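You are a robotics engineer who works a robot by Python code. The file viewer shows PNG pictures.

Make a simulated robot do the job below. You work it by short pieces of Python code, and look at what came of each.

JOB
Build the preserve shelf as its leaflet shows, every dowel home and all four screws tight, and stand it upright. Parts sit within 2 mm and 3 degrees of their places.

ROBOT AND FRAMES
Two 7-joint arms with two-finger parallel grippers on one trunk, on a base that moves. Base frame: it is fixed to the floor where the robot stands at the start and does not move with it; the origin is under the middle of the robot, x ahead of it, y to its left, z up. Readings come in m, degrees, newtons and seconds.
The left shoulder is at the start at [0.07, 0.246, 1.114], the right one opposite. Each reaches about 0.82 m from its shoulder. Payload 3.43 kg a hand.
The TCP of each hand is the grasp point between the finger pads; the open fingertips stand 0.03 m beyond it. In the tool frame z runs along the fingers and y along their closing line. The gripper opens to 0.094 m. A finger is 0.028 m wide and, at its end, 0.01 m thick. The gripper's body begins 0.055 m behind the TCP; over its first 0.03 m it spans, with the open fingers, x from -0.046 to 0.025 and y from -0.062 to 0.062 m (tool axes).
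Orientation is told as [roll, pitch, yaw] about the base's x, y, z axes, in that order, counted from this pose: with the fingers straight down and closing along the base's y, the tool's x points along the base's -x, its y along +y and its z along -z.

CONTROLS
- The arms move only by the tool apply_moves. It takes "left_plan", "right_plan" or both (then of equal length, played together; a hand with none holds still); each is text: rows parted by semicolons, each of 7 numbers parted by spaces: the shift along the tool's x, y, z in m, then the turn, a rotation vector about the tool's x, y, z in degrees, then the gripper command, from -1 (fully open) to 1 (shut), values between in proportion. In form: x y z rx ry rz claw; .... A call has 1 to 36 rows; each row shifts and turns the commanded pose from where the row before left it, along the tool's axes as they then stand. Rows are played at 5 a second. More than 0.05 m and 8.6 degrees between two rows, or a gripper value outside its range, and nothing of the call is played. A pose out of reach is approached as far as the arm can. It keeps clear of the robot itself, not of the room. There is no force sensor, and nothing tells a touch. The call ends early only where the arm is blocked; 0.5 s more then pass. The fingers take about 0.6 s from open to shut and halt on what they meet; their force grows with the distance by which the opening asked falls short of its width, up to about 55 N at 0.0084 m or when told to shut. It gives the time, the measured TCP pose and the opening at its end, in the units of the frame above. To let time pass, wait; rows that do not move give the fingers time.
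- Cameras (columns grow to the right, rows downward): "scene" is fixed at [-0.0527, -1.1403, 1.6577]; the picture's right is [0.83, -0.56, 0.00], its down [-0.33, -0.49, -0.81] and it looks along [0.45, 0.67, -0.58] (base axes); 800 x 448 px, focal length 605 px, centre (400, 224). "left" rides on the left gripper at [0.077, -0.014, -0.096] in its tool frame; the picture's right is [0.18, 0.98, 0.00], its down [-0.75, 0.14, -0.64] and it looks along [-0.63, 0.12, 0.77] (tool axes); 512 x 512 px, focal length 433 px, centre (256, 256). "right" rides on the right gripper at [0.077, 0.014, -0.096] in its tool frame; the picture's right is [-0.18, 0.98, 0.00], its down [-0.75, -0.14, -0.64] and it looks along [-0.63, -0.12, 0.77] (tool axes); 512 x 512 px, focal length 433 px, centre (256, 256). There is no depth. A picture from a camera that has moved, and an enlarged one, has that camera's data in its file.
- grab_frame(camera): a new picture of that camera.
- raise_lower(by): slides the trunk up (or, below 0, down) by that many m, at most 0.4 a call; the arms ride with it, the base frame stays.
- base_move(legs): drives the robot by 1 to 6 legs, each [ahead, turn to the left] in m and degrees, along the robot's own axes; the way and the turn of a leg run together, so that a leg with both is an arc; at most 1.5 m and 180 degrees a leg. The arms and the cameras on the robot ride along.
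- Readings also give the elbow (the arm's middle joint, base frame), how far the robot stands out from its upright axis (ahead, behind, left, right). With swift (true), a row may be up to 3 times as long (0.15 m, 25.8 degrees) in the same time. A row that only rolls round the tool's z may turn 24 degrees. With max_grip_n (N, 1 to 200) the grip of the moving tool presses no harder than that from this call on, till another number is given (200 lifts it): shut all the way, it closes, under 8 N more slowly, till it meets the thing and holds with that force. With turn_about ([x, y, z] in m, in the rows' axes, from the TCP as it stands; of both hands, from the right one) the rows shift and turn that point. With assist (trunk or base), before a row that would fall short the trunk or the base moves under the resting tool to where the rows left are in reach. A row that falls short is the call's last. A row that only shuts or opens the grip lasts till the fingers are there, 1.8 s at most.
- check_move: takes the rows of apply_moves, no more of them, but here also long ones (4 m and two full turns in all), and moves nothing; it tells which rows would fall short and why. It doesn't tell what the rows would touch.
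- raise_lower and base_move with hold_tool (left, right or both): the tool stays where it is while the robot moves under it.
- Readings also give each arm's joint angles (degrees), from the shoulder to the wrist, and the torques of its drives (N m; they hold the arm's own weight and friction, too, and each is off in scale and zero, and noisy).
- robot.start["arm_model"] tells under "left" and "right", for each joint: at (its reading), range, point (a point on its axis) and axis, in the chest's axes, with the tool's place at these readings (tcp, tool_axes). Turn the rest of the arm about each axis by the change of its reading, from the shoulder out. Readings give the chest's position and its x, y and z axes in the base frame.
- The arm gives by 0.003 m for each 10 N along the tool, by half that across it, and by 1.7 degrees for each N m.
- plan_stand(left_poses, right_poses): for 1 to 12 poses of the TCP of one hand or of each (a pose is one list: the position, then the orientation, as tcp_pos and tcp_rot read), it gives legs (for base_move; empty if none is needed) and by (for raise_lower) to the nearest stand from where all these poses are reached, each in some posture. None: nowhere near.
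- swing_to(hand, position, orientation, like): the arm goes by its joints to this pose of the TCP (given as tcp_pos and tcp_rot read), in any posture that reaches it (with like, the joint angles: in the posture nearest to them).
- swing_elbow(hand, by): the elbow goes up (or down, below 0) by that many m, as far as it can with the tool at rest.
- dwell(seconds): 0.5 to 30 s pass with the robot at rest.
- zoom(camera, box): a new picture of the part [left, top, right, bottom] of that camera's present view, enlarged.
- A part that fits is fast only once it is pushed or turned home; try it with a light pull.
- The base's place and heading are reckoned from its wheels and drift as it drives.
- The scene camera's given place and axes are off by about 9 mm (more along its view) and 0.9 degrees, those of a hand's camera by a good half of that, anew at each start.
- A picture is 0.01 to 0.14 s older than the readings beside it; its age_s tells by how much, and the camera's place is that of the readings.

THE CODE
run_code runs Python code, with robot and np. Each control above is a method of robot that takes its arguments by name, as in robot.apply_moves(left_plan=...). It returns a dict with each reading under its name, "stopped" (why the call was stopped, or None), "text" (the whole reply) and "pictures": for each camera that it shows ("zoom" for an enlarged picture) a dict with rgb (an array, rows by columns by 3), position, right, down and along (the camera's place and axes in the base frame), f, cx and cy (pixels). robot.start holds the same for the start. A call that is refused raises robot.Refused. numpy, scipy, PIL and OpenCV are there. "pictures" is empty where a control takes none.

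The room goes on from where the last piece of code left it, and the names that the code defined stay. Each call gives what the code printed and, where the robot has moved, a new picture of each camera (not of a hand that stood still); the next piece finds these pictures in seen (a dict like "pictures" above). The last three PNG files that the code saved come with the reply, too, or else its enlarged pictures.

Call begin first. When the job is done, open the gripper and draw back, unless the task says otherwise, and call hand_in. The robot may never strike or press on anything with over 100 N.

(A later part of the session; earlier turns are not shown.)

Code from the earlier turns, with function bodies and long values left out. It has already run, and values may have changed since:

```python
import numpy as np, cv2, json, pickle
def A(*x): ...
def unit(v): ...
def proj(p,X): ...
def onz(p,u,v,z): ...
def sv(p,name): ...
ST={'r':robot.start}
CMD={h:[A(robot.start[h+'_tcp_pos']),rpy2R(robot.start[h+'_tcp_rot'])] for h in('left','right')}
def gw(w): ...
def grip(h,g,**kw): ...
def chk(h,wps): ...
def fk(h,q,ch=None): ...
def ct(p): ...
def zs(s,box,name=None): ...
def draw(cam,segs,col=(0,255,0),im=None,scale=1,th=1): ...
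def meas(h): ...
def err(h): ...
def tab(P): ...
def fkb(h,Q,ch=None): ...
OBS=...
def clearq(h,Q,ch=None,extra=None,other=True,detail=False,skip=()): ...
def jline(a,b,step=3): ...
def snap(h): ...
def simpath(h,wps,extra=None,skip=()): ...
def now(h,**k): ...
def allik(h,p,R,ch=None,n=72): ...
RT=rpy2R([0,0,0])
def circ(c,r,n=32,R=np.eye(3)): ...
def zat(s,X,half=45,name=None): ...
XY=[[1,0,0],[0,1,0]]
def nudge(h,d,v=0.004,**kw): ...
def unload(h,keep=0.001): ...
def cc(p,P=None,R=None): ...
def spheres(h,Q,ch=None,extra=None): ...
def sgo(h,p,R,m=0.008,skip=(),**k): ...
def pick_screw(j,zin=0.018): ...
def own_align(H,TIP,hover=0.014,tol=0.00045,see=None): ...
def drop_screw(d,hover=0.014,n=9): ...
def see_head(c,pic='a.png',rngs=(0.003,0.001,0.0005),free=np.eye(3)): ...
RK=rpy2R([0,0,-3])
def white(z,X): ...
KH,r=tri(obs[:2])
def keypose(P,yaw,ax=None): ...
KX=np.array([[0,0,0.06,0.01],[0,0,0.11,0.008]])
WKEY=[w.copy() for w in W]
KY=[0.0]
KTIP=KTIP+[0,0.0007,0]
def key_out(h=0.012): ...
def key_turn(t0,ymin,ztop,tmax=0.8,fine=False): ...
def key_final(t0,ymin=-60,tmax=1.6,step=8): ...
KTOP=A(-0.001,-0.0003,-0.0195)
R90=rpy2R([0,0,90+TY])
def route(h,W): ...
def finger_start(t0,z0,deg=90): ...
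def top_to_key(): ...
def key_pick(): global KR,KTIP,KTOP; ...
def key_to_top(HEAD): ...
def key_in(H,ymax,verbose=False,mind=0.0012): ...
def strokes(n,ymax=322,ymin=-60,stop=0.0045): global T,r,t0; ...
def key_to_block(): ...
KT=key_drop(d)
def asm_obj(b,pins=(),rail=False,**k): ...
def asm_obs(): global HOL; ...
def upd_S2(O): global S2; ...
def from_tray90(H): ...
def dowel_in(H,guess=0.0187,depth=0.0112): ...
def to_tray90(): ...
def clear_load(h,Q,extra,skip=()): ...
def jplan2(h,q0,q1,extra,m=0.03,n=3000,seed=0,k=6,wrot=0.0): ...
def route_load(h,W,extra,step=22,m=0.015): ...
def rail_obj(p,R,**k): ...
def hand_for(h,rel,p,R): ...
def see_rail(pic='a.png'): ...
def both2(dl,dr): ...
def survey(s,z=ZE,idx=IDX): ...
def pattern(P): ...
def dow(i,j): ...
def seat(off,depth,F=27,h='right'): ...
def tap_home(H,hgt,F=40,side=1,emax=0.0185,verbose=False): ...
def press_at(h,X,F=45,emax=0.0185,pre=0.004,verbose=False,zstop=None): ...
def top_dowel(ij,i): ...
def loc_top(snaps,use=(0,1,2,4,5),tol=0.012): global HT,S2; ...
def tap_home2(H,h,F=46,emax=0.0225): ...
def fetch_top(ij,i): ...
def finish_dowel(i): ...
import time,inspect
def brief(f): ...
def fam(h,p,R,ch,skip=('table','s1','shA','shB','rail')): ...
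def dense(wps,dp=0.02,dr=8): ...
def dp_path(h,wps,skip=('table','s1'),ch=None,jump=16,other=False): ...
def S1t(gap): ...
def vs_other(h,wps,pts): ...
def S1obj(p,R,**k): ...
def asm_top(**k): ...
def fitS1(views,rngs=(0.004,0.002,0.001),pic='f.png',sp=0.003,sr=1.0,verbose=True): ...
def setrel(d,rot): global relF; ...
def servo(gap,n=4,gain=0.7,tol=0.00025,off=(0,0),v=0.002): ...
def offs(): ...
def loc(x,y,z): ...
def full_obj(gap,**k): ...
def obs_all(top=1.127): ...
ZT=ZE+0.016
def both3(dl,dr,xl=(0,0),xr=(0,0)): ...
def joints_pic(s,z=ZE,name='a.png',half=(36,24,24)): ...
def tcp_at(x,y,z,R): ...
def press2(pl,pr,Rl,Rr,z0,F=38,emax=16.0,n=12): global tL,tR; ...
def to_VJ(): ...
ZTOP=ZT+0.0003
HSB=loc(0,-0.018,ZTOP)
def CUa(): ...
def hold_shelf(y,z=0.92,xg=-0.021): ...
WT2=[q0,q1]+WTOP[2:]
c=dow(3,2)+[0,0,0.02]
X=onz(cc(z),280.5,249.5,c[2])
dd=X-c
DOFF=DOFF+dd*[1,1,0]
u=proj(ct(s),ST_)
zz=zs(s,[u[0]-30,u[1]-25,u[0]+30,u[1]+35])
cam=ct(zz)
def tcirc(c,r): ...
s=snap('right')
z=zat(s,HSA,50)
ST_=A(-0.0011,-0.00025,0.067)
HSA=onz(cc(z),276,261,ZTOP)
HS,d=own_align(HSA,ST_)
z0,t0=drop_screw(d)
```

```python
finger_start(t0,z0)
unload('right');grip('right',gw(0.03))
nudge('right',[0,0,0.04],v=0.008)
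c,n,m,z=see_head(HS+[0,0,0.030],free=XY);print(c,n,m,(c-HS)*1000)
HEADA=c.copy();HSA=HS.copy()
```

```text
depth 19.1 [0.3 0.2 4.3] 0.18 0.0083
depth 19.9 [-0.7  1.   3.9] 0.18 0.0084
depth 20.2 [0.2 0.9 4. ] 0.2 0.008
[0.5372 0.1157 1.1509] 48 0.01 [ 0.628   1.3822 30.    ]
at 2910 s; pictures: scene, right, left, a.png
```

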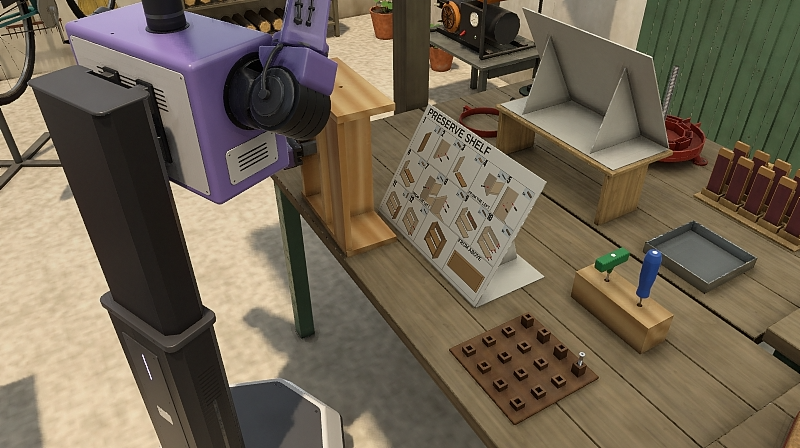

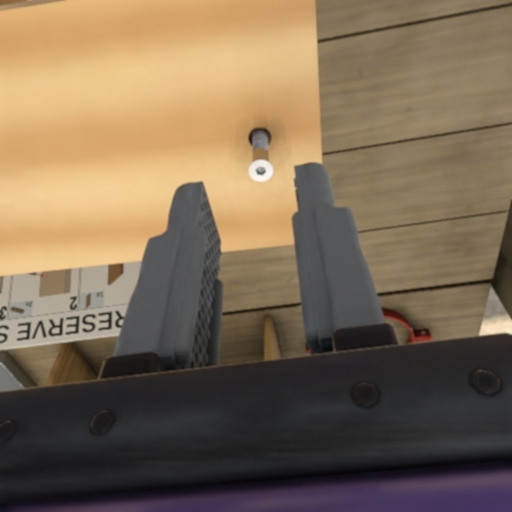

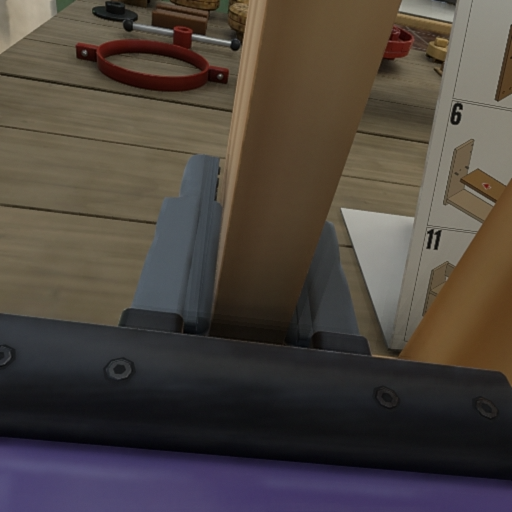

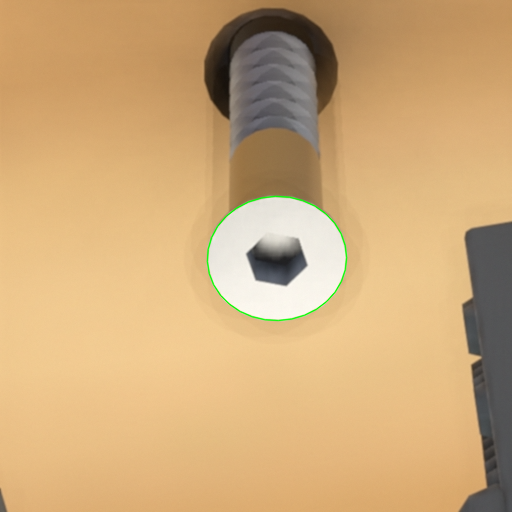

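```python
t=tab(HSA);OBS['scA']=(A(t[0]-0.006,t[1]-0.006,1.12),A(t[0]+0.006,t[1]+0.006,1.152))
sgo('right',A(0.55,0.05,1.245),CMD['right'][1])
sgo('right',A(0.56,-0.05,1.235),R90)
sgo('right',A(0.58,-0.19,1.235),R90)
route('right',WT2[1:])
sgo('right',A(0.57,-0.56,0.95),RT)
pick_screw(3)
sgo('right',A(0.57,-0.56,0.95),RT)
s=snap('right');u=proj(ct(s),ST_);zz=zs(s,[u[0]-30,u[1]-25,u[0]+30,u[1]+35])
sv(draw(ct(zz),[tcirc(ST_-[0,0,0.003],0.0035)]),'a.png')
route('right',WT2[::-1][1:])
sgo('right',A(0.55,-0.08,1.235),R90)
sgo('right',HSB+[0,0,0.067+0.03],R90)
print(ST['r']['right_joint angles'],now('right'))
s=snap('right');z=zat(s,HSB,50);sv(draw(cc(z),[circ(HSB,0.00543)]),'b.png')
```

```text
Traceback (most recent call last):
  File "code313", line 2, in <module>
    sgo('right',A(0.55,0.05,1.245),CMD['right'][1])
    ~~~^^^^^^^^^^^^^^^^^^^^^^^^^^^^^^^^^^^^^^^^^^^^
  File "code70", line 13, in simpath
    return clearq(h,np.array(Q),extra=extra,detail=True,skip=skip)
IndexError: too many indices for array: array is 1-dimensional, but 2 were indexed
at 2910 s; pictures: none, as the robot has not moved
```

```python
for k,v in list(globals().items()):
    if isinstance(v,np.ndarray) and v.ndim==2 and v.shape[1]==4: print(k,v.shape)
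import types
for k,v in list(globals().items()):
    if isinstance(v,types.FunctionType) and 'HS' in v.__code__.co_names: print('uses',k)
print(brief(spheres))
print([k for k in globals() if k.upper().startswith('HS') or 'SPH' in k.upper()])
import linecache
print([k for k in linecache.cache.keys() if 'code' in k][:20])
```

```text
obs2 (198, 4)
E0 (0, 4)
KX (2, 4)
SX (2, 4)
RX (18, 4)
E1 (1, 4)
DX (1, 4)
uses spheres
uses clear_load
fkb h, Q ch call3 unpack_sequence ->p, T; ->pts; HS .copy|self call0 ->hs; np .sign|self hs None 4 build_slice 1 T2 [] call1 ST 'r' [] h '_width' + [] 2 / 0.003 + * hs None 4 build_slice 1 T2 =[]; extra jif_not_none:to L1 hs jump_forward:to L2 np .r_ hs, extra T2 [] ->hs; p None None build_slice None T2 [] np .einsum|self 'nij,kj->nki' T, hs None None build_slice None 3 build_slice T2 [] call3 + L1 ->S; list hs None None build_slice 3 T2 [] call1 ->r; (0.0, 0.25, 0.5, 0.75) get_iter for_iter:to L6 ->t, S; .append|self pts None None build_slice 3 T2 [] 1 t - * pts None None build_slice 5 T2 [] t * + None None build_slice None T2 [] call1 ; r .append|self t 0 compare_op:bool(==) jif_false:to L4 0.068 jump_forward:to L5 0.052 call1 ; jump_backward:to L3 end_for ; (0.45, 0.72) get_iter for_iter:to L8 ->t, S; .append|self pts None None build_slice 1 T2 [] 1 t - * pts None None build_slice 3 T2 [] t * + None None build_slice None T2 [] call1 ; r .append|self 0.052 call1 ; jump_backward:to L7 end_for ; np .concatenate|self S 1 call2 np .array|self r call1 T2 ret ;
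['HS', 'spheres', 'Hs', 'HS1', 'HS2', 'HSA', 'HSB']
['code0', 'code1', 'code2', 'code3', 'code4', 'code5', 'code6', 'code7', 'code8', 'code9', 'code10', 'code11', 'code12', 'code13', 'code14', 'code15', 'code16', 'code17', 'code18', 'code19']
at 2910 s; pictures: none, as the robot has not moved
```

```python
import re
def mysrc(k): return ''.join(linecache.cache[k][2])
mine=[k for k in linecache.cache if re.fullmatch(r'code\d+',k)]
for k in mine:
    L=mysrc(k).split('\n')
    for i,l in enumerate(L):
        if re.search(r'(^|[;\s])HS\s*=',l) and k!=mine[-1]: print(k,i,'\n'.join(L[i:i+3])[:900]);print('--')
```

```text
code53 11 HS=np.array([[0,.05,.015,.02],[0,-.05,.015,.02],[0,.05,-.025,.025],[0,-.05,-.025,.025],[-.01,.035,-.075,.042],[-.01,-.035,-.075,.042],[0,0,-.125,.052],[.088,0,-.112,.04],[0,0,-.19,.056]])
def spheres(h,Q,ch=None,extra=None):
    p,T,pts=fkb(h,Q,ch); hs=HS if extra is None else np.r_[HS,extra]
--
at 2910 s; pictures: none, as the robot has not moved
```

```python
HS=np.array([[0,.05,.015,.02],[0,-.05,.015,.02],[0,.05,-.025,.025],[0,-.05,-.025,.025],[-.01,.035,-.075,.042],[-.01,-.035,-.075,.042],[0,0,-.125,.052],[.088,0,-.112,.04],[0,0,-.19,.056]])
print(now('right'))
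sgo('right',A(0.55,0.05,1.245),CMD['right'][1])
sgo('right',A(0.56,-0.05,1.235),R90)
sgo('right',A(0.58,-0.19,1.235),R90)
route('right',WT2[1:])
sgo('right',A(0.57,-0.56,0.95),RT)
pick_screw(3)
sgo('right',A(0.57,-0.56,0.95),RT)
s=snap('right');u=proj(ct(s),ST_);zz=zs(s,[u[0]-30,u[1]-25,u[0]+30,u[1]+35])
sv(draw(ct(zz),[tcirc(ST_-[0,0,0.003],0.0035)]),'a.png')
route('right',WT2[::-1][1:])
sgo('right',A(0.55,-0.08,1.235),R90)
sgo('right',HSB+[0,0,0.067+0.03],R90)
print(ST['r']['right_joint angles'],now('right'))
s=snap('right');z=zat(s,HSB,50);sv(draw(cc(z),[circ(HSB,0.00543)]),'b.png')
```

```text
{'leaflet': 0.266, 'table': 0.393, 'tray': 0.549, 'tools': 0.59, 'post': 0.422, 'riser': 0.444, 'bench': 0.722, 'shA': 0.067, 'shB': 0.122, 'rail': 0.182, 's1': 0.049, 'scA': 0.021, 'chest': 0.064, 'col': 0.109, 'other': 0.164}
right q [155.4, 37.7, -50.2, 114.8, 0.1, -24.5, -27.4]
picked at [ 0.6367 -0.6895  0.816 ] t [ 0.1 -0.7 40.1] [-1.3 -0.4 18.8] w 0.0081
right q [151.3, 57.5, 52.9, 119.8, -19.6, -111.5, 21.7]
[140.7, 26.8, 63.2, 108.9, -19.2, -93.9, 27.9] {'leaflet': 0.27, 'table': 0.407, 'tray': 0.509, 'tools': 0.531, 'post': 0.516, 'riser': 0.424, 'bench': 0.651, 'shA': 0.145, 'shB': 0.08, 'rail': 0.1, 's1': 0.063, 'scA': 0.125, 'chest': 0.152, 'col': 0.188, 'other': 0.212}
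at 2941 s; pictures: scene, right, left, pick.png, a.png, b.png
```

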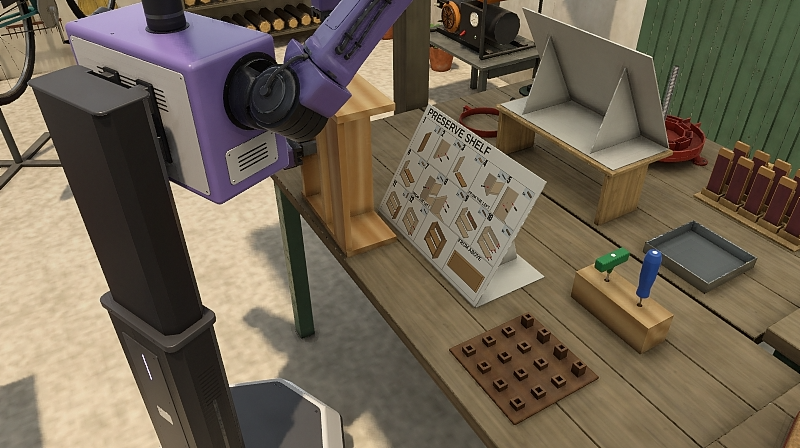

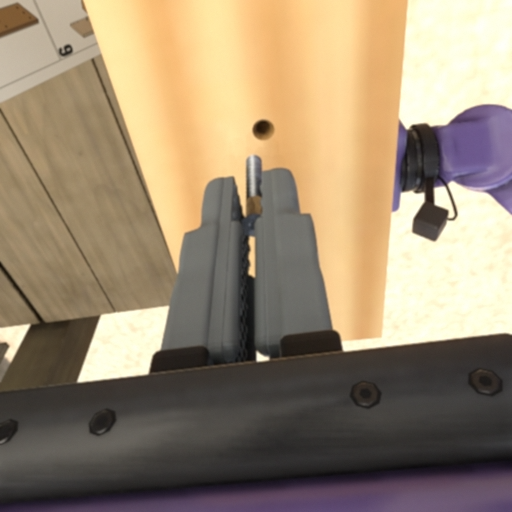

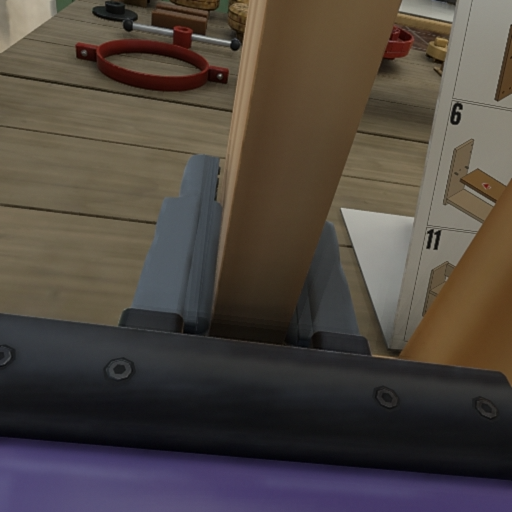

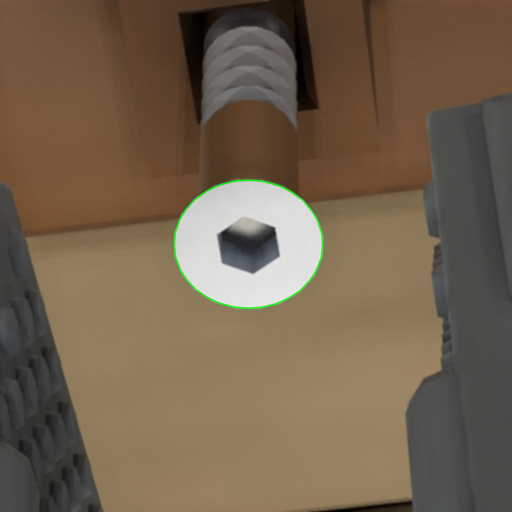

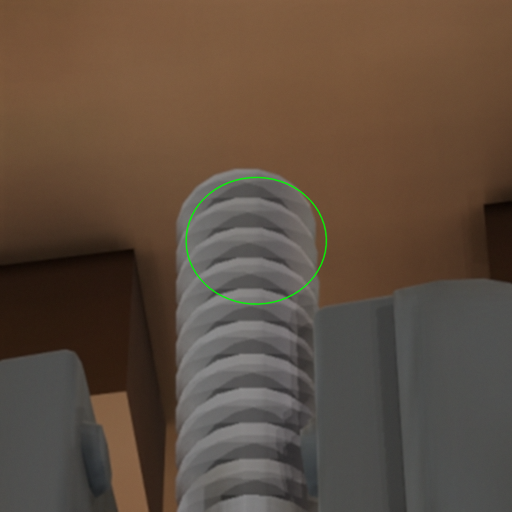

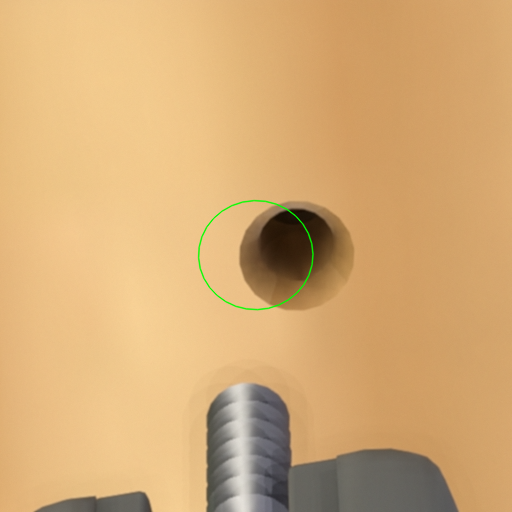

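```python
ST_=A(-0.0012,-0.0007,0.0682)
HSB=onz(cc(z),297,255.5,ZTOP)
HSB,d=own_align(HSB,ST_)
z0,t0=drop_screw(d,n=10)
dep=(z0-meas('right')[0][2])*1000;print(dep)
if 17<dep<21:
    finger_start(t0,z0)
    unload('right');grip('right',gw(0.03))
    nudge('right',[0,0,0.04],v=0.008)
    c,n,m,z=see_head(HSB+[0,0,0.030],free=XY);print(c,n,m,(c-HSB)*1000)
    HEADB=c.copy()
```

```text
[ 0.5241 -0.0256  1.1209] [ -4.49   1.04 -15.61]
  [ 0.5242 -0.0253  1.1209] [ 0.76 -0.9  -0.1 ]
  [ 0.5245 -0.0251  1.1209] [ 1.13 -0.91  0.  ]
  [ 0.5252 -0.0254  1.1209] [ 0.23 -0.65  0.45]
  [ 0.5252 -0.0251  1.1209] [-0.2  -0.06 -0.66]
depth -2.8 [0.1 0.5 1.8] [-0.9  0.5 -0.2]
depth 0.7 [ 0.  -0.   1.3] [0.1 0.6 0.3]
depth 3.4 [0.1 0.6 1.6] [-0.5 -0.3 -0.4]
depth 7.3 [-0.2 -0.   0.7] [-2.2 -0.8 -0.8]
depth 9.1 [-0.9  0.9  1.9] [-0.4  0.8 -0.6]
depth 13.0 [-0.8  0.3  1. ] [-1.2  3.4  1.1]
depth 15.4 [-0.8  1.   1.6] [ 0.  -0.2 -0.2]
depth 17.6 [-0.4  0.4  2.4] [-0.3  0.1  1.1]
depth 18.7 [0.4 0.1 4.3] [-0.3  1.1  9.3]
18.73730305303645
depth 18.2 [-0.4  0.7  5.2] 0.17 0.0086
depth 19.4 [-0.2  1.5  4.4] 0.18 0.0082
depth 19.8 [-0.6  0.9  4.4] 0.19 0.008
[ 0.5248 -0.0248  1.1509] 48 0.01 [-0.323   0.3137 30.    ]
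at 2959 s; pictures: scene, right, left, al.png, a.png
```

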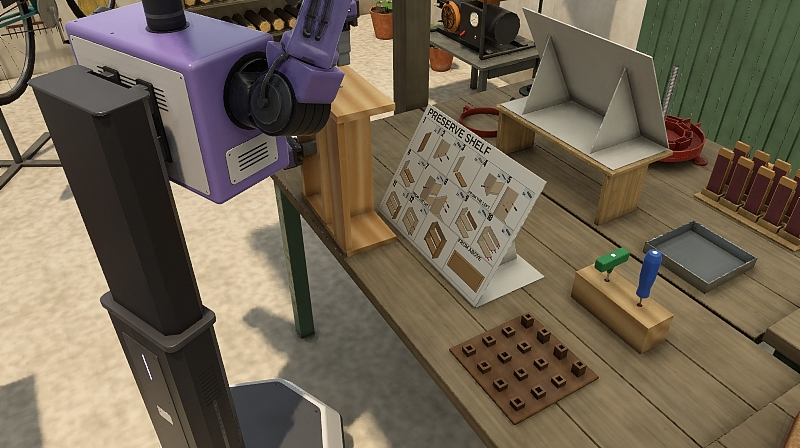

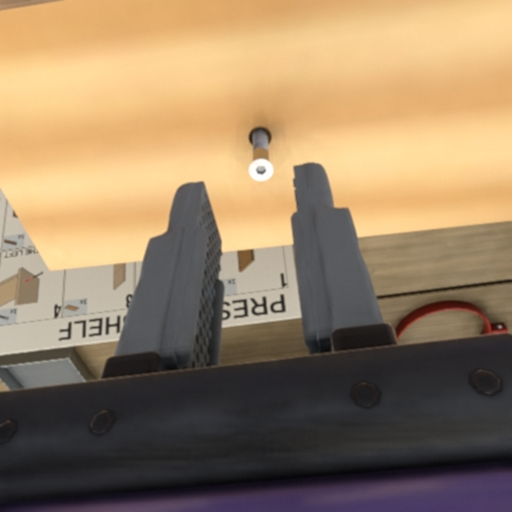

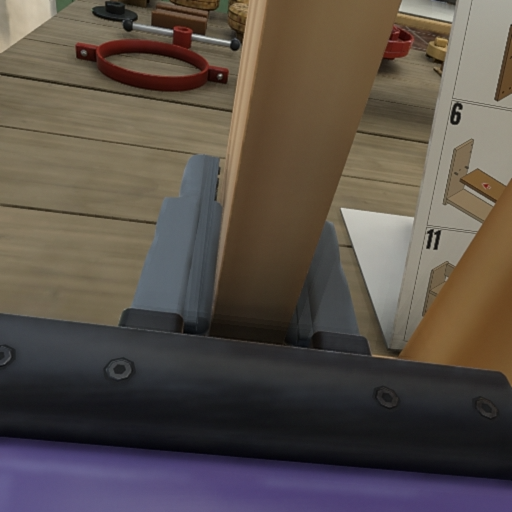

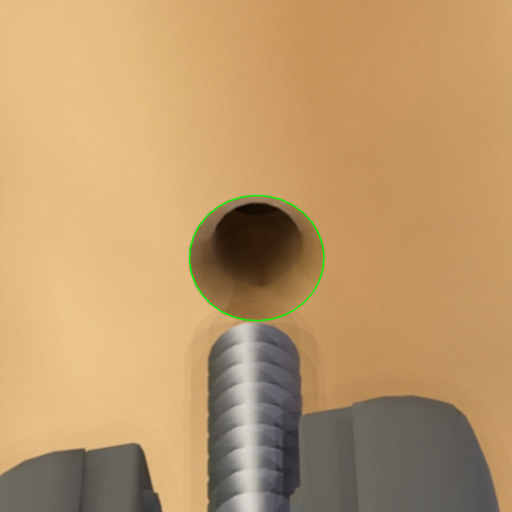

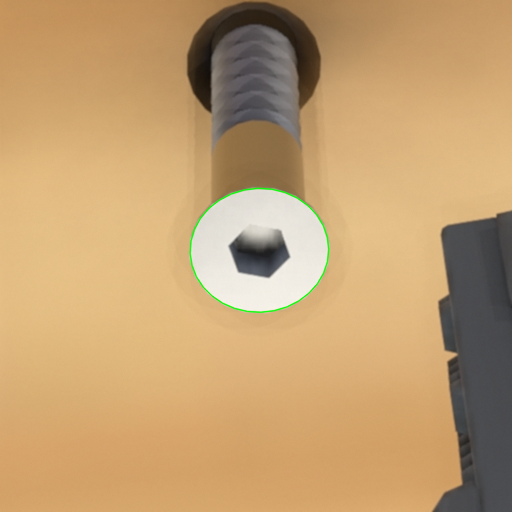

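```python
dv=HSA-HSB;S2=A(*(HSB+unit(dv)*0.018)[:2],0.7766,-np.degrees(np.arctan2(dv[0],dv[1])));print(S2);obs_all(1.122)
t=tab(HSB);OBS['scB']=(A(t[0]-0.006,t[1]-0.006,1.12),A(t[0]+0.006,t[1]+0.006,1.152))
for q in WKEY: print(fk('right',q)[0].round(3))
for a,b in zip(WKEY[2:-1],WKEY[3:]):
    d=clearq('right',jline(a,b),extra=KX,detail=True);print(sorted(d.items(),key=lambda x:x[1])[:3])
top_to_key()
sgo('right',KT+[0,0,0.06],RK,skip=('tools',),v=0.02)
s=snap('right');z=zat(s,KT,45);X=onz(cc(z),*white(z,KT),KT[2]);print(X,X-KT)
sv(z,'a.png')
```

```text
[ 0.5266 -0.0072  0.7766 -4.6732]
[ 0.724 -0.39   1.225]
[ 0.744 -0.39   1.195]
[ 0.744 -0.35   1.195]
[ 0.683 -0.191  1.275]
[ 0.602 -0.041  1.305]
[('leaflet', 0.051), ('s1', 0.098), ('shB', 0.181)]
[('s1', 0.065), ('scB', 0.076), ('shB', 0.082)]
[155.4, 18.6, 44.6, 91.3, 1.2, -100.6, 94.2]
right q [150.8, 43.2, 43.6, 94.3, -14.8, -110.1, 89.7] elbow [0.4678, -0.4489, 1.4432] (array([-0.1986,  0.2469,  0.1054]), array([ 0.1123, -0.2624, -0.173 ]))
right q [156.4, 58.7, 23.5, 91.6, -28.8, -103.7, 66.4] elbow [0.4556, -0.5154, 1.3917] (array([0.7694, 0.719 , 0.0939]), array([ 0.4307, -0.066 , -0.1189]))
blob [ 239  196  116  110 9073]
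[ 0.8159 -0.5852  0.8971] [0.0003 0.0031 0.    ]
at 2969 s; pictures: scene, right, left, a.png
```

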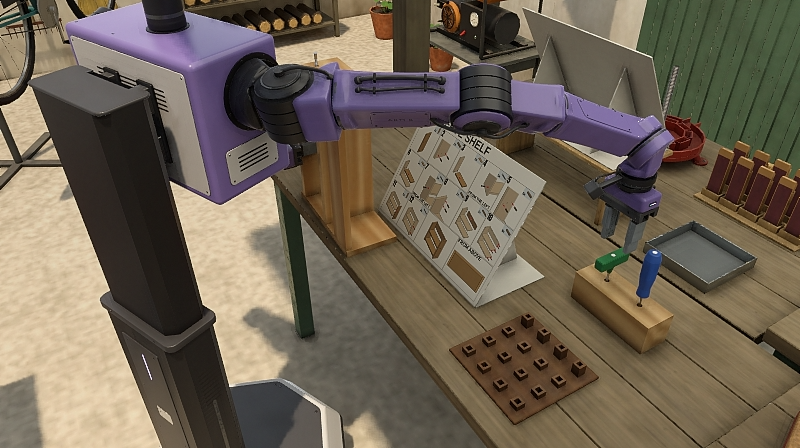

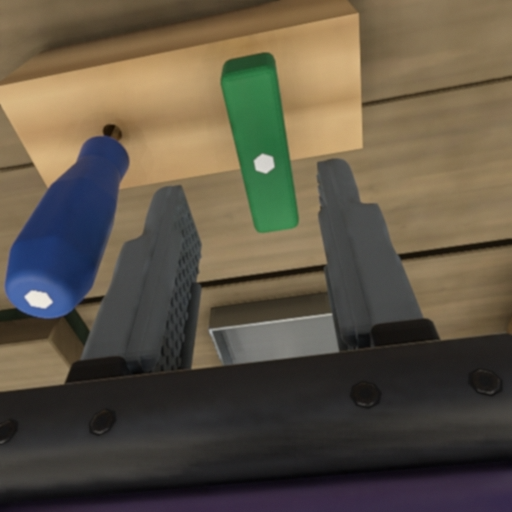

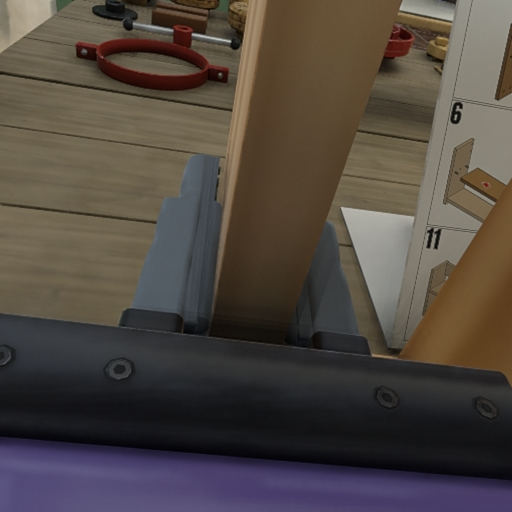

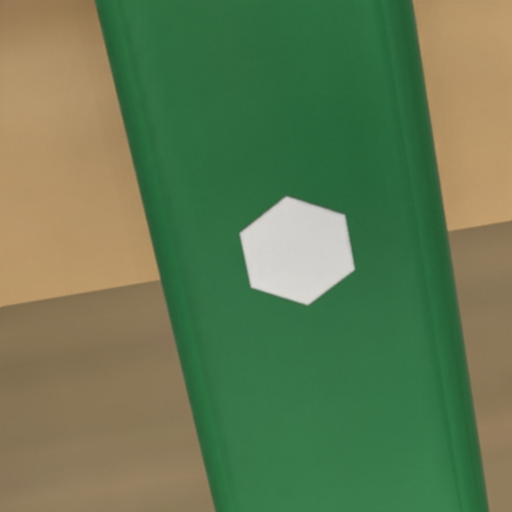

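```python
dk=X-KT;KT=X.copy();KH=KH+dk*[1,1,0]
a=onz(cc(z),255,0,0.895);b_=onz(cc(z),352,512,0.895);print(np.degrees(np.arctan2(*(b_-a)[[1,0]])))
key_pick()
print(KTIP*1000,KTOP*1000)
```

```text
-2.7903572947989983
blob [ 198  192  117  109 9055]
[ 0.8151 -0.585   0.8971] [-0.2  1.  60.4]
blob [  180   192   132   116 10893]
[ 0.8153 -0.5857  0.8971] [ 0.8 -1.5 30.3]
blob [  185   193   144   120 12256]
[ 0.8157 -0.5851  0.8971] [-0.  -0.1 12. ]
blob [  172   182   154   122 13265]
blob [  186   186   166   123 14259]
top [  0.0262   0.0101 -15.7192] 0.0258
tip [ -0.8457  -0.8249 114.5808] 20 0.47
[ -0.8457  -0.8249 114.5808] [  0.0262   0.0101 -15.7192]
at 2979 s; pictures: scene, right, left, b.png
```

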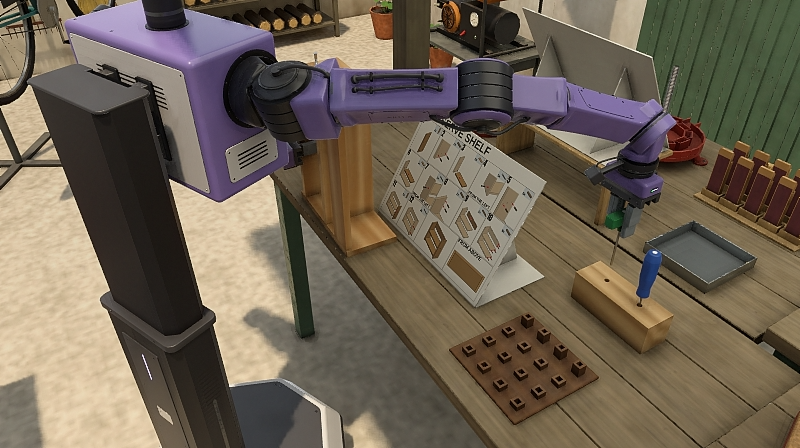

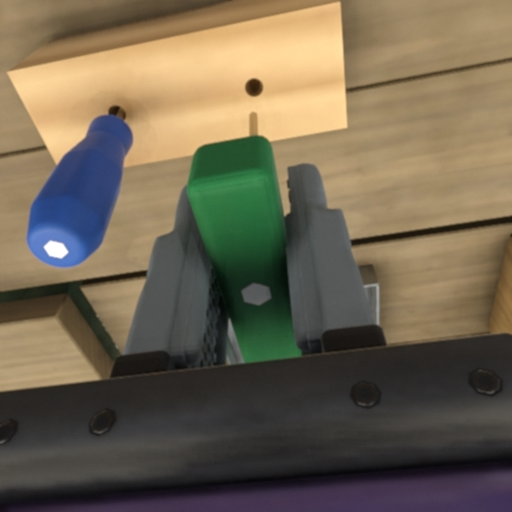

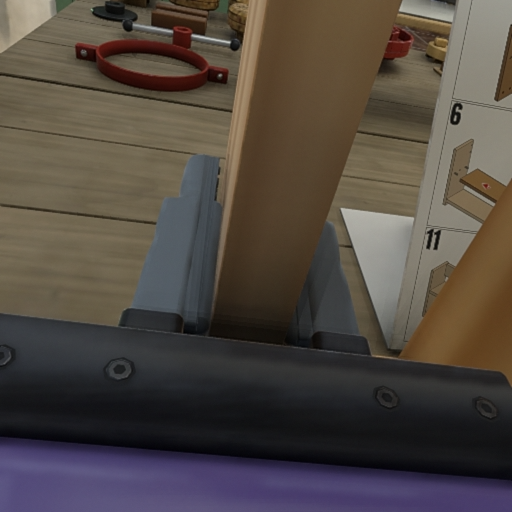

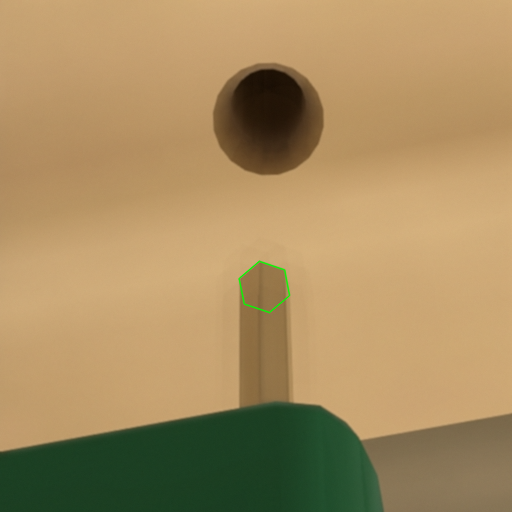

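```python
key_to_top(HEADA)
print(ST['r']['right_joint angles'],now('right'))
def yaw_chk(P,ys): return chk('right',[keypose(P,y) for y in ys])
P=HEADA+[0,0,0.017]
print(yaw_chk(P,[80,160,240,322]))
print(yaw_chk(P,[-30,-60]))
print(simpath('right',[keypose(P,y) for y in (80,160,240,280)]))
```

```text
[154.4, 71.5, 19.7, 65.3, -36.0, -110.7, 39.4]
right q [149.9, 21.4, 52.1, 89.3, -2.8, -105.3, 100.7]
[141.8, -5.0, 58.5, 68.3, 3.4, -103.7, 108.4] {'leaflet': 0.307, 'table': 0.472, 'tray': 0.543, 'tools': 0.58, 'post': 0.422, 'riser': 0.454, 'bench': 0.715, 'shA': 0.145, 'shB': 0.182, 'rail': 0.23, 's1': 0.128, 'scA': 0.098, 'scB': 0.148, 'chest': 0.082, 'col': 0.121, 'other': 0.231}
every row is in reach
every row is in reach
{'leaflet': 0.276, 'table': 0.455, 'tray': 0.48, 'tools': 0.488, 'post': 0.364, 'riser': 0.393, 'bench': 0.694, 'shA': 0.142, 'shB': 0.18, 'rail': 0.156, 's1': 0.125, 'scA': 0.096, 'scB': 0.146, 'chest': 0.083, 'col': 0.122, 'other': 0.223}
at 2989 s; pictures: scene, right, left
```

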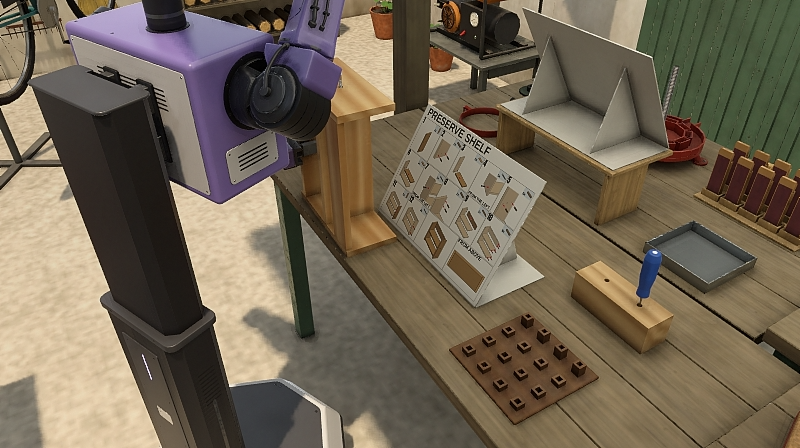

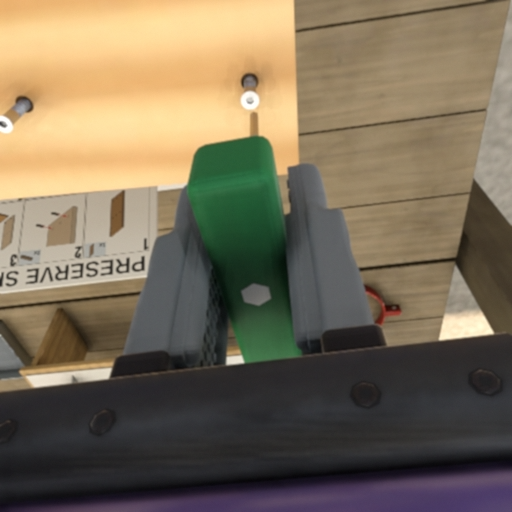

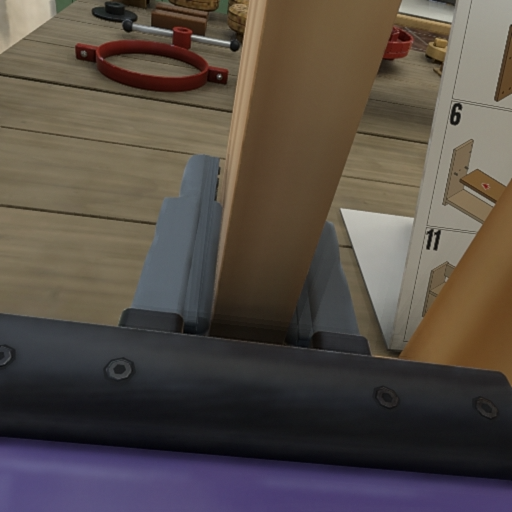

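```python
q=A(ST['r']['right_joint angles'])
for dz in (0.017,-0.033):
    p,R=keypose(HEADA+[0,0,dz],0)
    Q=allik('right',p,R,n=48);Q=Q[(Q[:,5]<0)&(Q[:,1]<90)];Q=Q[np.argsort(Q[:,2])]
    for x in Q:
        d=clearq('right',x,detail=True);print(dz,x.round(),sorted(d.items(),key=lambda x:x[1])[:2],fkb('right',x[None])[2][0,3].round(2))
```

```text
0.017 [157. -20.  33.  69.  33. -98.  88.] [('chest', 0.024), ('col', 0.054)] [ 0.36 -0.17  1.49]
0.017 [154. -16.  38.  69.  26. -98.  92.] [('chest', 0.037), ('col', 0.073)] [ 0.38 -0.18  1.49]
0.017 [151. -13.  44.  69.  19. -99.  96.] [('chest', 0.05), ('col', 0.092)] [ 0.4  -0.19  1.49]
0.017 [ 148.   -9.   49.   69.   13. -100.  101.] [('chest', 0.063), ('scA', 0.096)] [ 0.42 -0.2   1.48]
0.017 [ 144.   -7.   54.   69.    7. -102.  105.] [('chest', 0.075), ('scA', 0.096)] [ 0.43 -0.2   1.48]
0.017 [ 141.   -4.   60.   69.    2. -104.  110.] [('chest', 0.083), ('scA', 0.096)] [ 0.45 -0.21  1.47]
0.017 [ 137.   -2.   66.   69.   -3. -107.  115.] [('chest', 0.088), ('scA', 0.096)] [ 0.46 -0.21  1.46]
0.017 [ 132.   -1.   72.   69.   -8. -111.  119.] [('chest', 0.092), ('scA', 0.096)] [ 0.48 -0.21  1.44]
0.017 [ 128.    1.   78.   69.  -12. -115.  124.] [('chest', 0.095), ('scA', 0.096)] [ 0.49 -0.22  1.43]
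0.017 [ 124.    1.   84.   69.  -16. -120.  129.] [('scA', 0.096), ('chest', 0.097)] [ 0.5  -0.21  1.41]
0.017 [ 119.    2.   90.   69.  -19. -125.  134.] [('scA', 0.096), ('chest', 0.099)] [ 0.51 -0.21  1.4 ]
0.017 [ 115.    1.   96.   69.  -21. -131.  140.] [('scA', 0.096), ('chest', 0.1)] [ 0.52 -0.21  1.38]
0.017 [ 110.    1.  102.   69.  -22. -138.  146.] [('scA', 0.096), ('chest', 0.099)] [ 0.53 -0.2   1.36]
0.017 [ 106.   -1.  108.   69.  -22. -146.  153.] [('scA', 0.096), ('chest', 0.098)] [ 0.53 -0.19  1.34]
0.017 [ 101.   -2.  114.   69.  -20. -155.  161.] [('scA', 0.096), ('chest', 0.096)] [ 0.53 -0.19  1.32]
-0.033 [156. -20.  33.  75.  28. -88.  84.] [('chest', 0.023), ('scA', 0.046)] [ 0.37 -0.17  1.49]
-0.033 [153. -16.  38.  75.  21. -88.  88.] [('chest', 0.037), ('scA', 0.046)] [ 0.39 -0.18  1.49]
-0.033 [149. -13.  43.  75.  14. -88.  93.] [('scA', 0.046), ('chest', 0.052)] [ 0.4  -0.19  1.48]
-0.033 [146.  -9.  48.  75.   7. -90.  98.] [('scA', 0.046), ('chest', 0.066)] [ 0.42 -0.2   1.48]
-0.033 [142.  -6.  53.  75.   1. -92. 103.] [('scA', 0.046), ('s1', 0.075)] [ 0.44 -0.2   1.47]
-0.033 [138.  -3.  59.  75.  -5. -95. 108.] [('scA', 0.046), ('s1', 0.075)] [ 0.46 -0.21  1.46]
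-0.033 [134.  -1.  64.  75. -10. -98. 113.] [('scA', 0.046), ('s1', 0.075)] [ 0.48 -0.21  1.45]
-0.033 [ 129.    1.   70.   75.  -15. -102.  117.] [('scA', 0.046), ('s1', 0.075)] [ 0.49 -0.22  1.43]
-0.033 [ 125.    2.   76.   75.  -19. -107.  122.] [('scA', 0.046), ('s1', 0.075)] [ 0.51 -0.22  1.41]
-0.033 [ 120.    3.   82.   75.  -23. -112.  127.] [('scA', 0.046), ('s1', 0.075)] [ 0.52 -0.22  1.4 ]
-0.033 [ 115.    4.   88.   75.  -26. -117.  132.] [('scA', 0.046), ('s1', 0.075)] [ 0.53 -0.22  1.38]
-0.033 [ 110.    4.   94.   75.  -28. -123.  137.] [('scA', 0.046), ('s1', 0.075)] [ 0.54 -0.21  1.36]
-0.033 [ 105.    3.  100.   75.  -30. -130.  143.] [('scA', 0.046), ('s1', 0.075)] [ 0.54 -0.21  1.34]
-0.033 [ 101.    2.  106.   75.  -31. -137.  148.] [('scA', 0.046), ('s1', 0.075)] [ 0.54 -0.2   1.32]
-0.033 [  96.    1.  111.   75.  -31. -146.  155.] [('scA', 0.046), ('s1', 0.075)] [ 0.54 -0.2   1.3 ]
-0.033 [  92.   -1.  117.   75.  -28. -157.  164.] [('scA', 0.046), ('s1', 0.075)] [ 0.54 -0.19  1.28]
at 2989 s; pictures: none, as the robot has not moved
```

```python
ZTOP=ZT+0.0003
t0=key_in(HEADA,312)
print(ST['r']['right_joint angles'])
T,r=key_turn(t0,-55,ZTOP,tmax=1.4)
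print(ST['r']['right_joint angles'],err('left'))
```

```text
in: socket 5.3 yaw 305 d [ 0.1  0.  -7.6] depth 2.3 [ 0.01 -0.5   2.61] (47, 0.02) 9.7
[101.9, 0.3, 109.2, 72.1, -26.8, -144.6, -152.2]
 turned to -55 head above 27.5 T 0.29 pic None [-0.8 -0.1  5.5] [ 0.01 -0.07  2.42] q7 148.0 
[151.4, -13.3, 42.2, 71.9, 18.1, -93.3, 148.0] (array([-0.4079, -0.0647,  1.9531]), array([-0.0323, -0.0302,  0.0018]))
at 3013 s; pictures: scene, right, left, a.png, b.png
```

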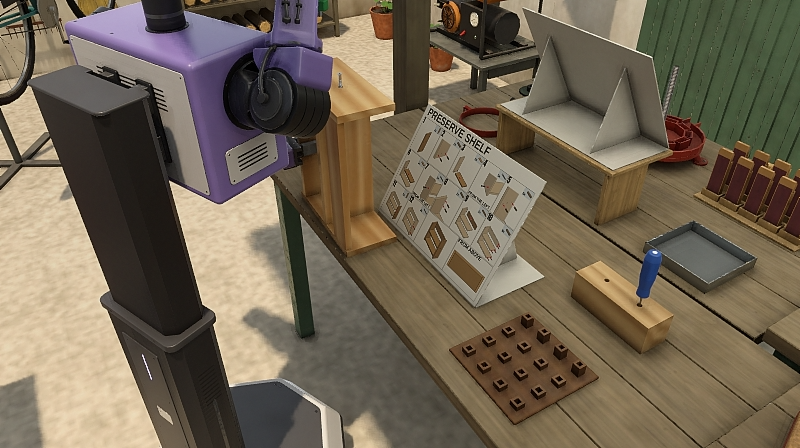

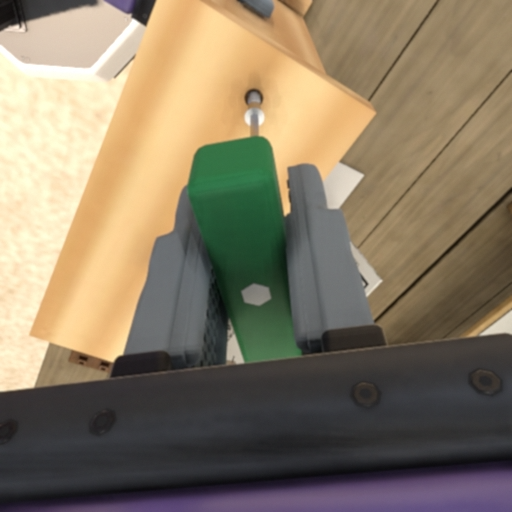

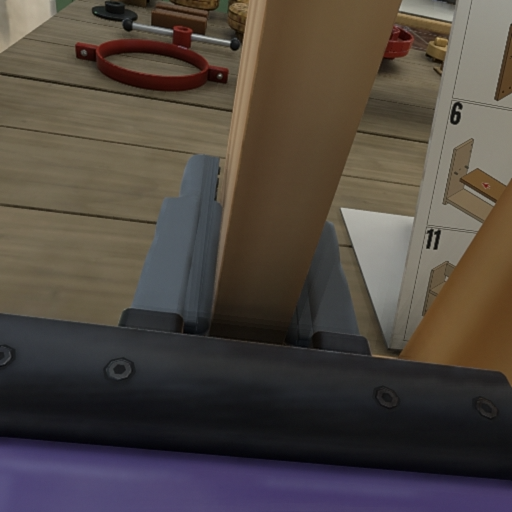

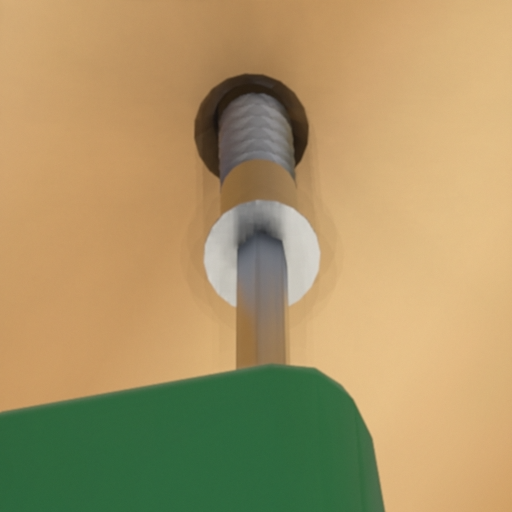

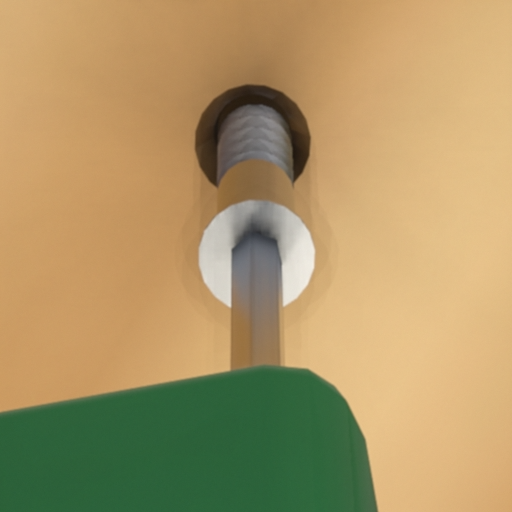

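```python
strokes(4,ymax=315,ymin=-55)
```

```text
in: socket 8.9 yaw 309 d [ 0.4  0.3 -7.4] depth 3.2 [ 0.01 -0.16  2.41] (46, 0.02) 7.0
 turned to -55 head above 24.1 T 0.30 pic None [1.6 0.4 5.5] [ 0.01 -0.04  2.4 ] q7 147.4 
 in: socket 8.5 yaw 308 d [-0.3 -0.  -8.6] depth 2.7 [ 0.01 -0.03  2.46] (48, 0.02) 10.9
 turned to -55 head above 21.8 T 0.12 pic None [-1.1 -1.3  5.9] [ 0.01 -0.03  2.41] q7 147.4 
 in: socket 8.8 yaw 309 d [ 0.  -0.4 -8.5] depth 3.0 [ 0.01 -0.08  2.51] (46, 0.02) 9.9
 turned to -55 head above 17.6 T 0.63 pic None [-0.3  0.   5.1] [ 0.01 -0.03  2.4 ] q7 147.7 
 in: socket 9.2 yaw 309 d [ 0.1  0.3 -8.1] depth 2.3 [ 0.01 -0.06  2.44] (46, 0.02) 10.2
 turned to -55 head above 15.1 T 0.62 pic None [-0.6  0.5  5.3] [ 0.01 -0.02  2.41] q7 145.1
at 3127 s; pictures: scene, right, a.png, b.png
```

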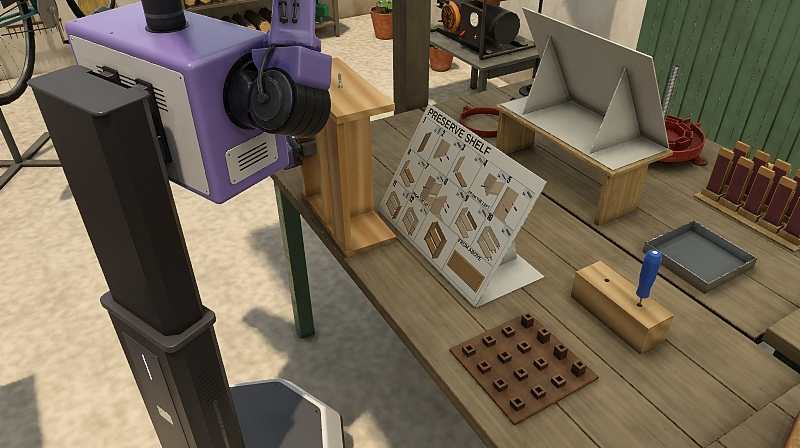

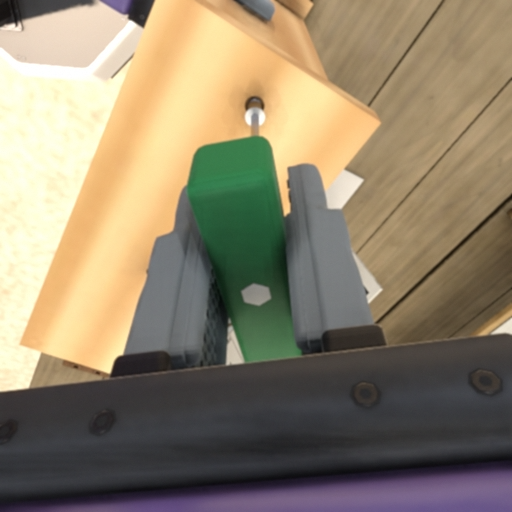

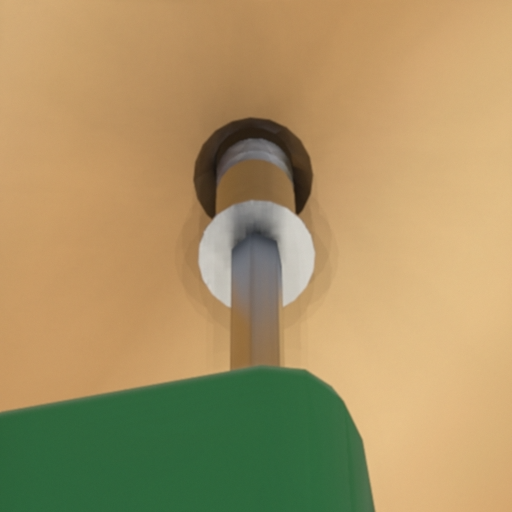

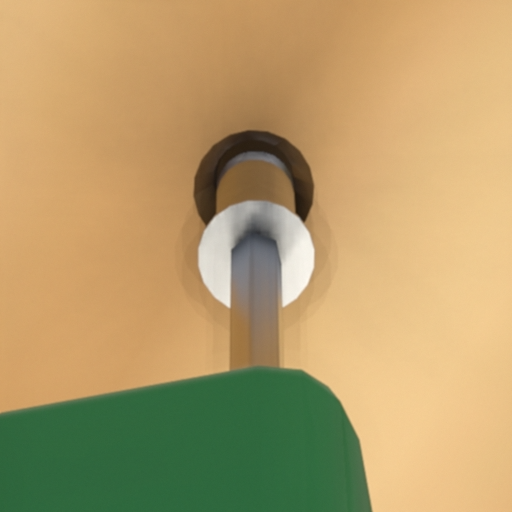

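```python
strokes(4,ymax=315,ymin=-55)
print(err('left'),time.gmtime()[3:5])
```

```text
in: socket 9.6 yaw 310 d [ 0.1 -0.5 -7.5] depth 1.8 [ 0.01 -0.02  2.4 ] (45, 0.01) 8.5
 turned to -55 head above 11.8 T 0.76 pic 12.5 [-1.7  0.3  5.1] [ 0.01 -0.01  2.44] q7 144.6 
 in: socket 10.0 yaw 310 d [ 0.5 -0.3 -7.9] depth 1.7 [ 0.01 -0.04  2.4 ] (45, 0.01) 11.4
 turned to -55 head above 9.0 T 0.86 pic 9.6 [ 0.  -0.1  5.6] [ 0.01 -0.01  2.47] q7 145.9 
 in: socket 9.9 yaw 310 d [ 0.1  0.4 -8.4] depth 2.4 [ 0.01 -0.09  2.43] (45, 0.02) 10.3
 turned to -55 head above 7.0 T 0.94 pic 6.6 [ 0.4 -0.3  5.7] [ 0.01 -0.02  2.53] q7 145.7 
 in: socket 10.1 yaw 310 d [ 0.3 -0.2 -8. ] depth 3.3 [0.01 0.02 2.52] (46, 0.02) 5.9
 turned to -55 head above 3.6 T 0.89 pic 3.7 [-1.1 -0.7  6.1] [0.01 0.08 2.44] q7 145.0 [(190, 0.95), (150, 0.95), (110, 0.86), (70, 0.93), (30, 0.9), (-10, 0.97), (-50, 0.8), (-55, 0.89)]
(array([0.1152, 0.5546, 2.2283]), array([ 0.0178, -0.1074, -0.5662])) (6, 56)
at 3247 s; pictures: scene, right, left, a.png, b.png
```

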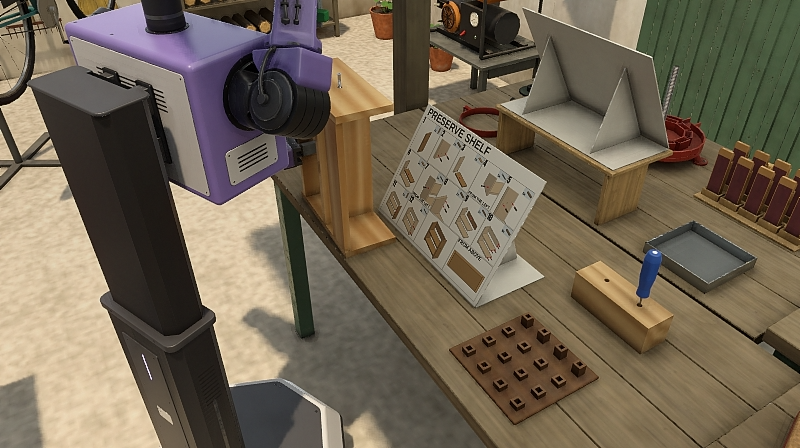

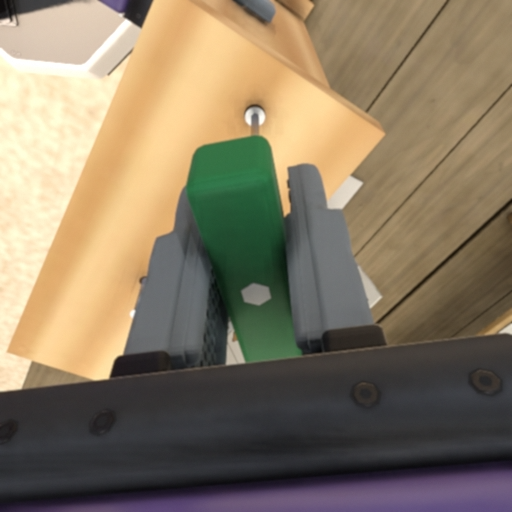

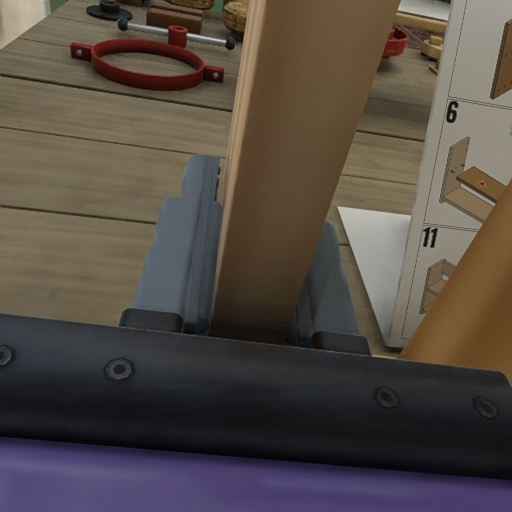

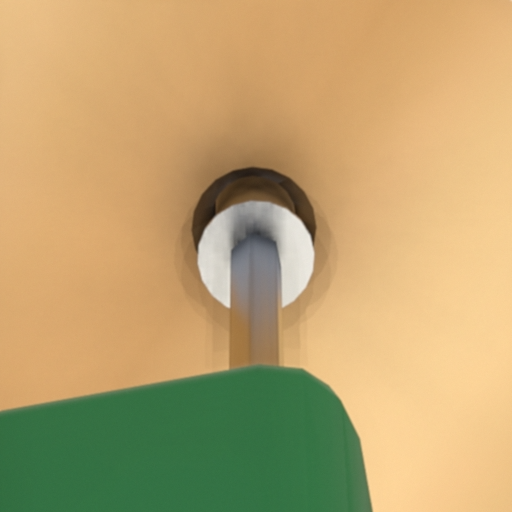

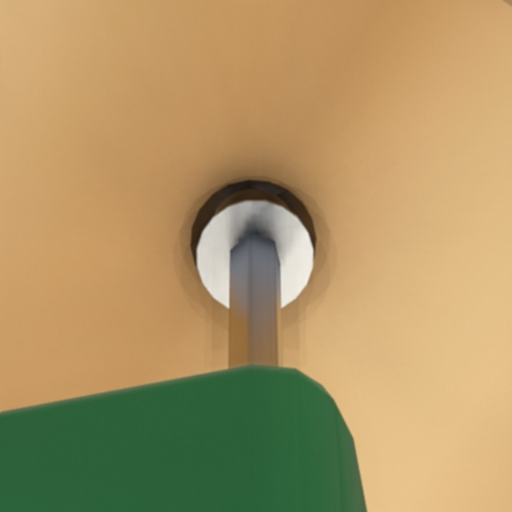

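```python
H=key_out();t0=key_in(H,315);T,r=key_turn(t0,-55,ZTOP,tmax=1.45)
if T<1.45:
    H=key_out();t0=key_in(H,315);T,r=key_final(t0,ymin=-55,tmax=1.55)
print(T,KY,err('left'))
```

```text
in: socket 10.8 yaw 311 d [-0.2 -0.2 -6.8] depth 3.9 [0.01 0.1  2.68] (46, 0.02) 8.4
 turned to -55 head above 0.1 T 1.14 pic 0.5 [-1.3 -0.3  5.3] [0.01 0.35 2.71] q7 144.8 [(271, 0.92), (231, 1.13), (191, 1.17), (179, 1.16), (167, 1.17), (155, 1.09), (143, 1.1), (131, 1.09), (119, 1.11), (107, 0.83), (95, 1.17), (83, 0.9), (71, 1.17), (59, 1.11), (47, 1.1), (35, 1.0), (23, 1.09), (11, 1.13), (-1, 1.18), (-13, 1.17), (-25, 1.22), (-37, 0.94), (-49, 1.11), (-55, 1.14)]
 in: socket 10.5 yaw 311 d [ 0.4  0.1 -8.8] depth 1.5 [0.01 0.24 2.86] (46, 0.03) 10.9
[(303, 1.22, -0.4, 25.7), (295, 0.99, -0.4, 25.7), (287, 1.21, -0.4, 25.7), (279, 0.89, -0.4, 25.7), (271, 1.23, -0.5, 25.7), (263, 1.23, -0.5, 25.7), (255, 1.22, -0.5, 25.7), (247, 1.24, -0.4, 25.7), (239, 1.19, -0.5, 25.7), (231, 1.22, -0.4, 25.7), (223, 1.26, -0.5, 25.7), (215, 1.26, -0.5, 25.7), (207, 1.07, -0.5, 25.7), (199, 1.26, -0.5, 25.7), (191, 1.14, -0.4, 25.7), (183, 1.24, -0.5, 25.7), (175, 1.48, -0.6, 25.7), (167, 1.82, -0.6, 25.9)]
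pic -9.134850833694996e-05 [ 0.0146 -0.4547  1.2401]
1.82 [np.float64(166.51360445484733)] (array([0.384 , 0.8403, 2.6819]), array([ 0.0115, -0.1099, -0.5638]))
at 3327 s; pictures: scene, right, left, a.png, b.png
```

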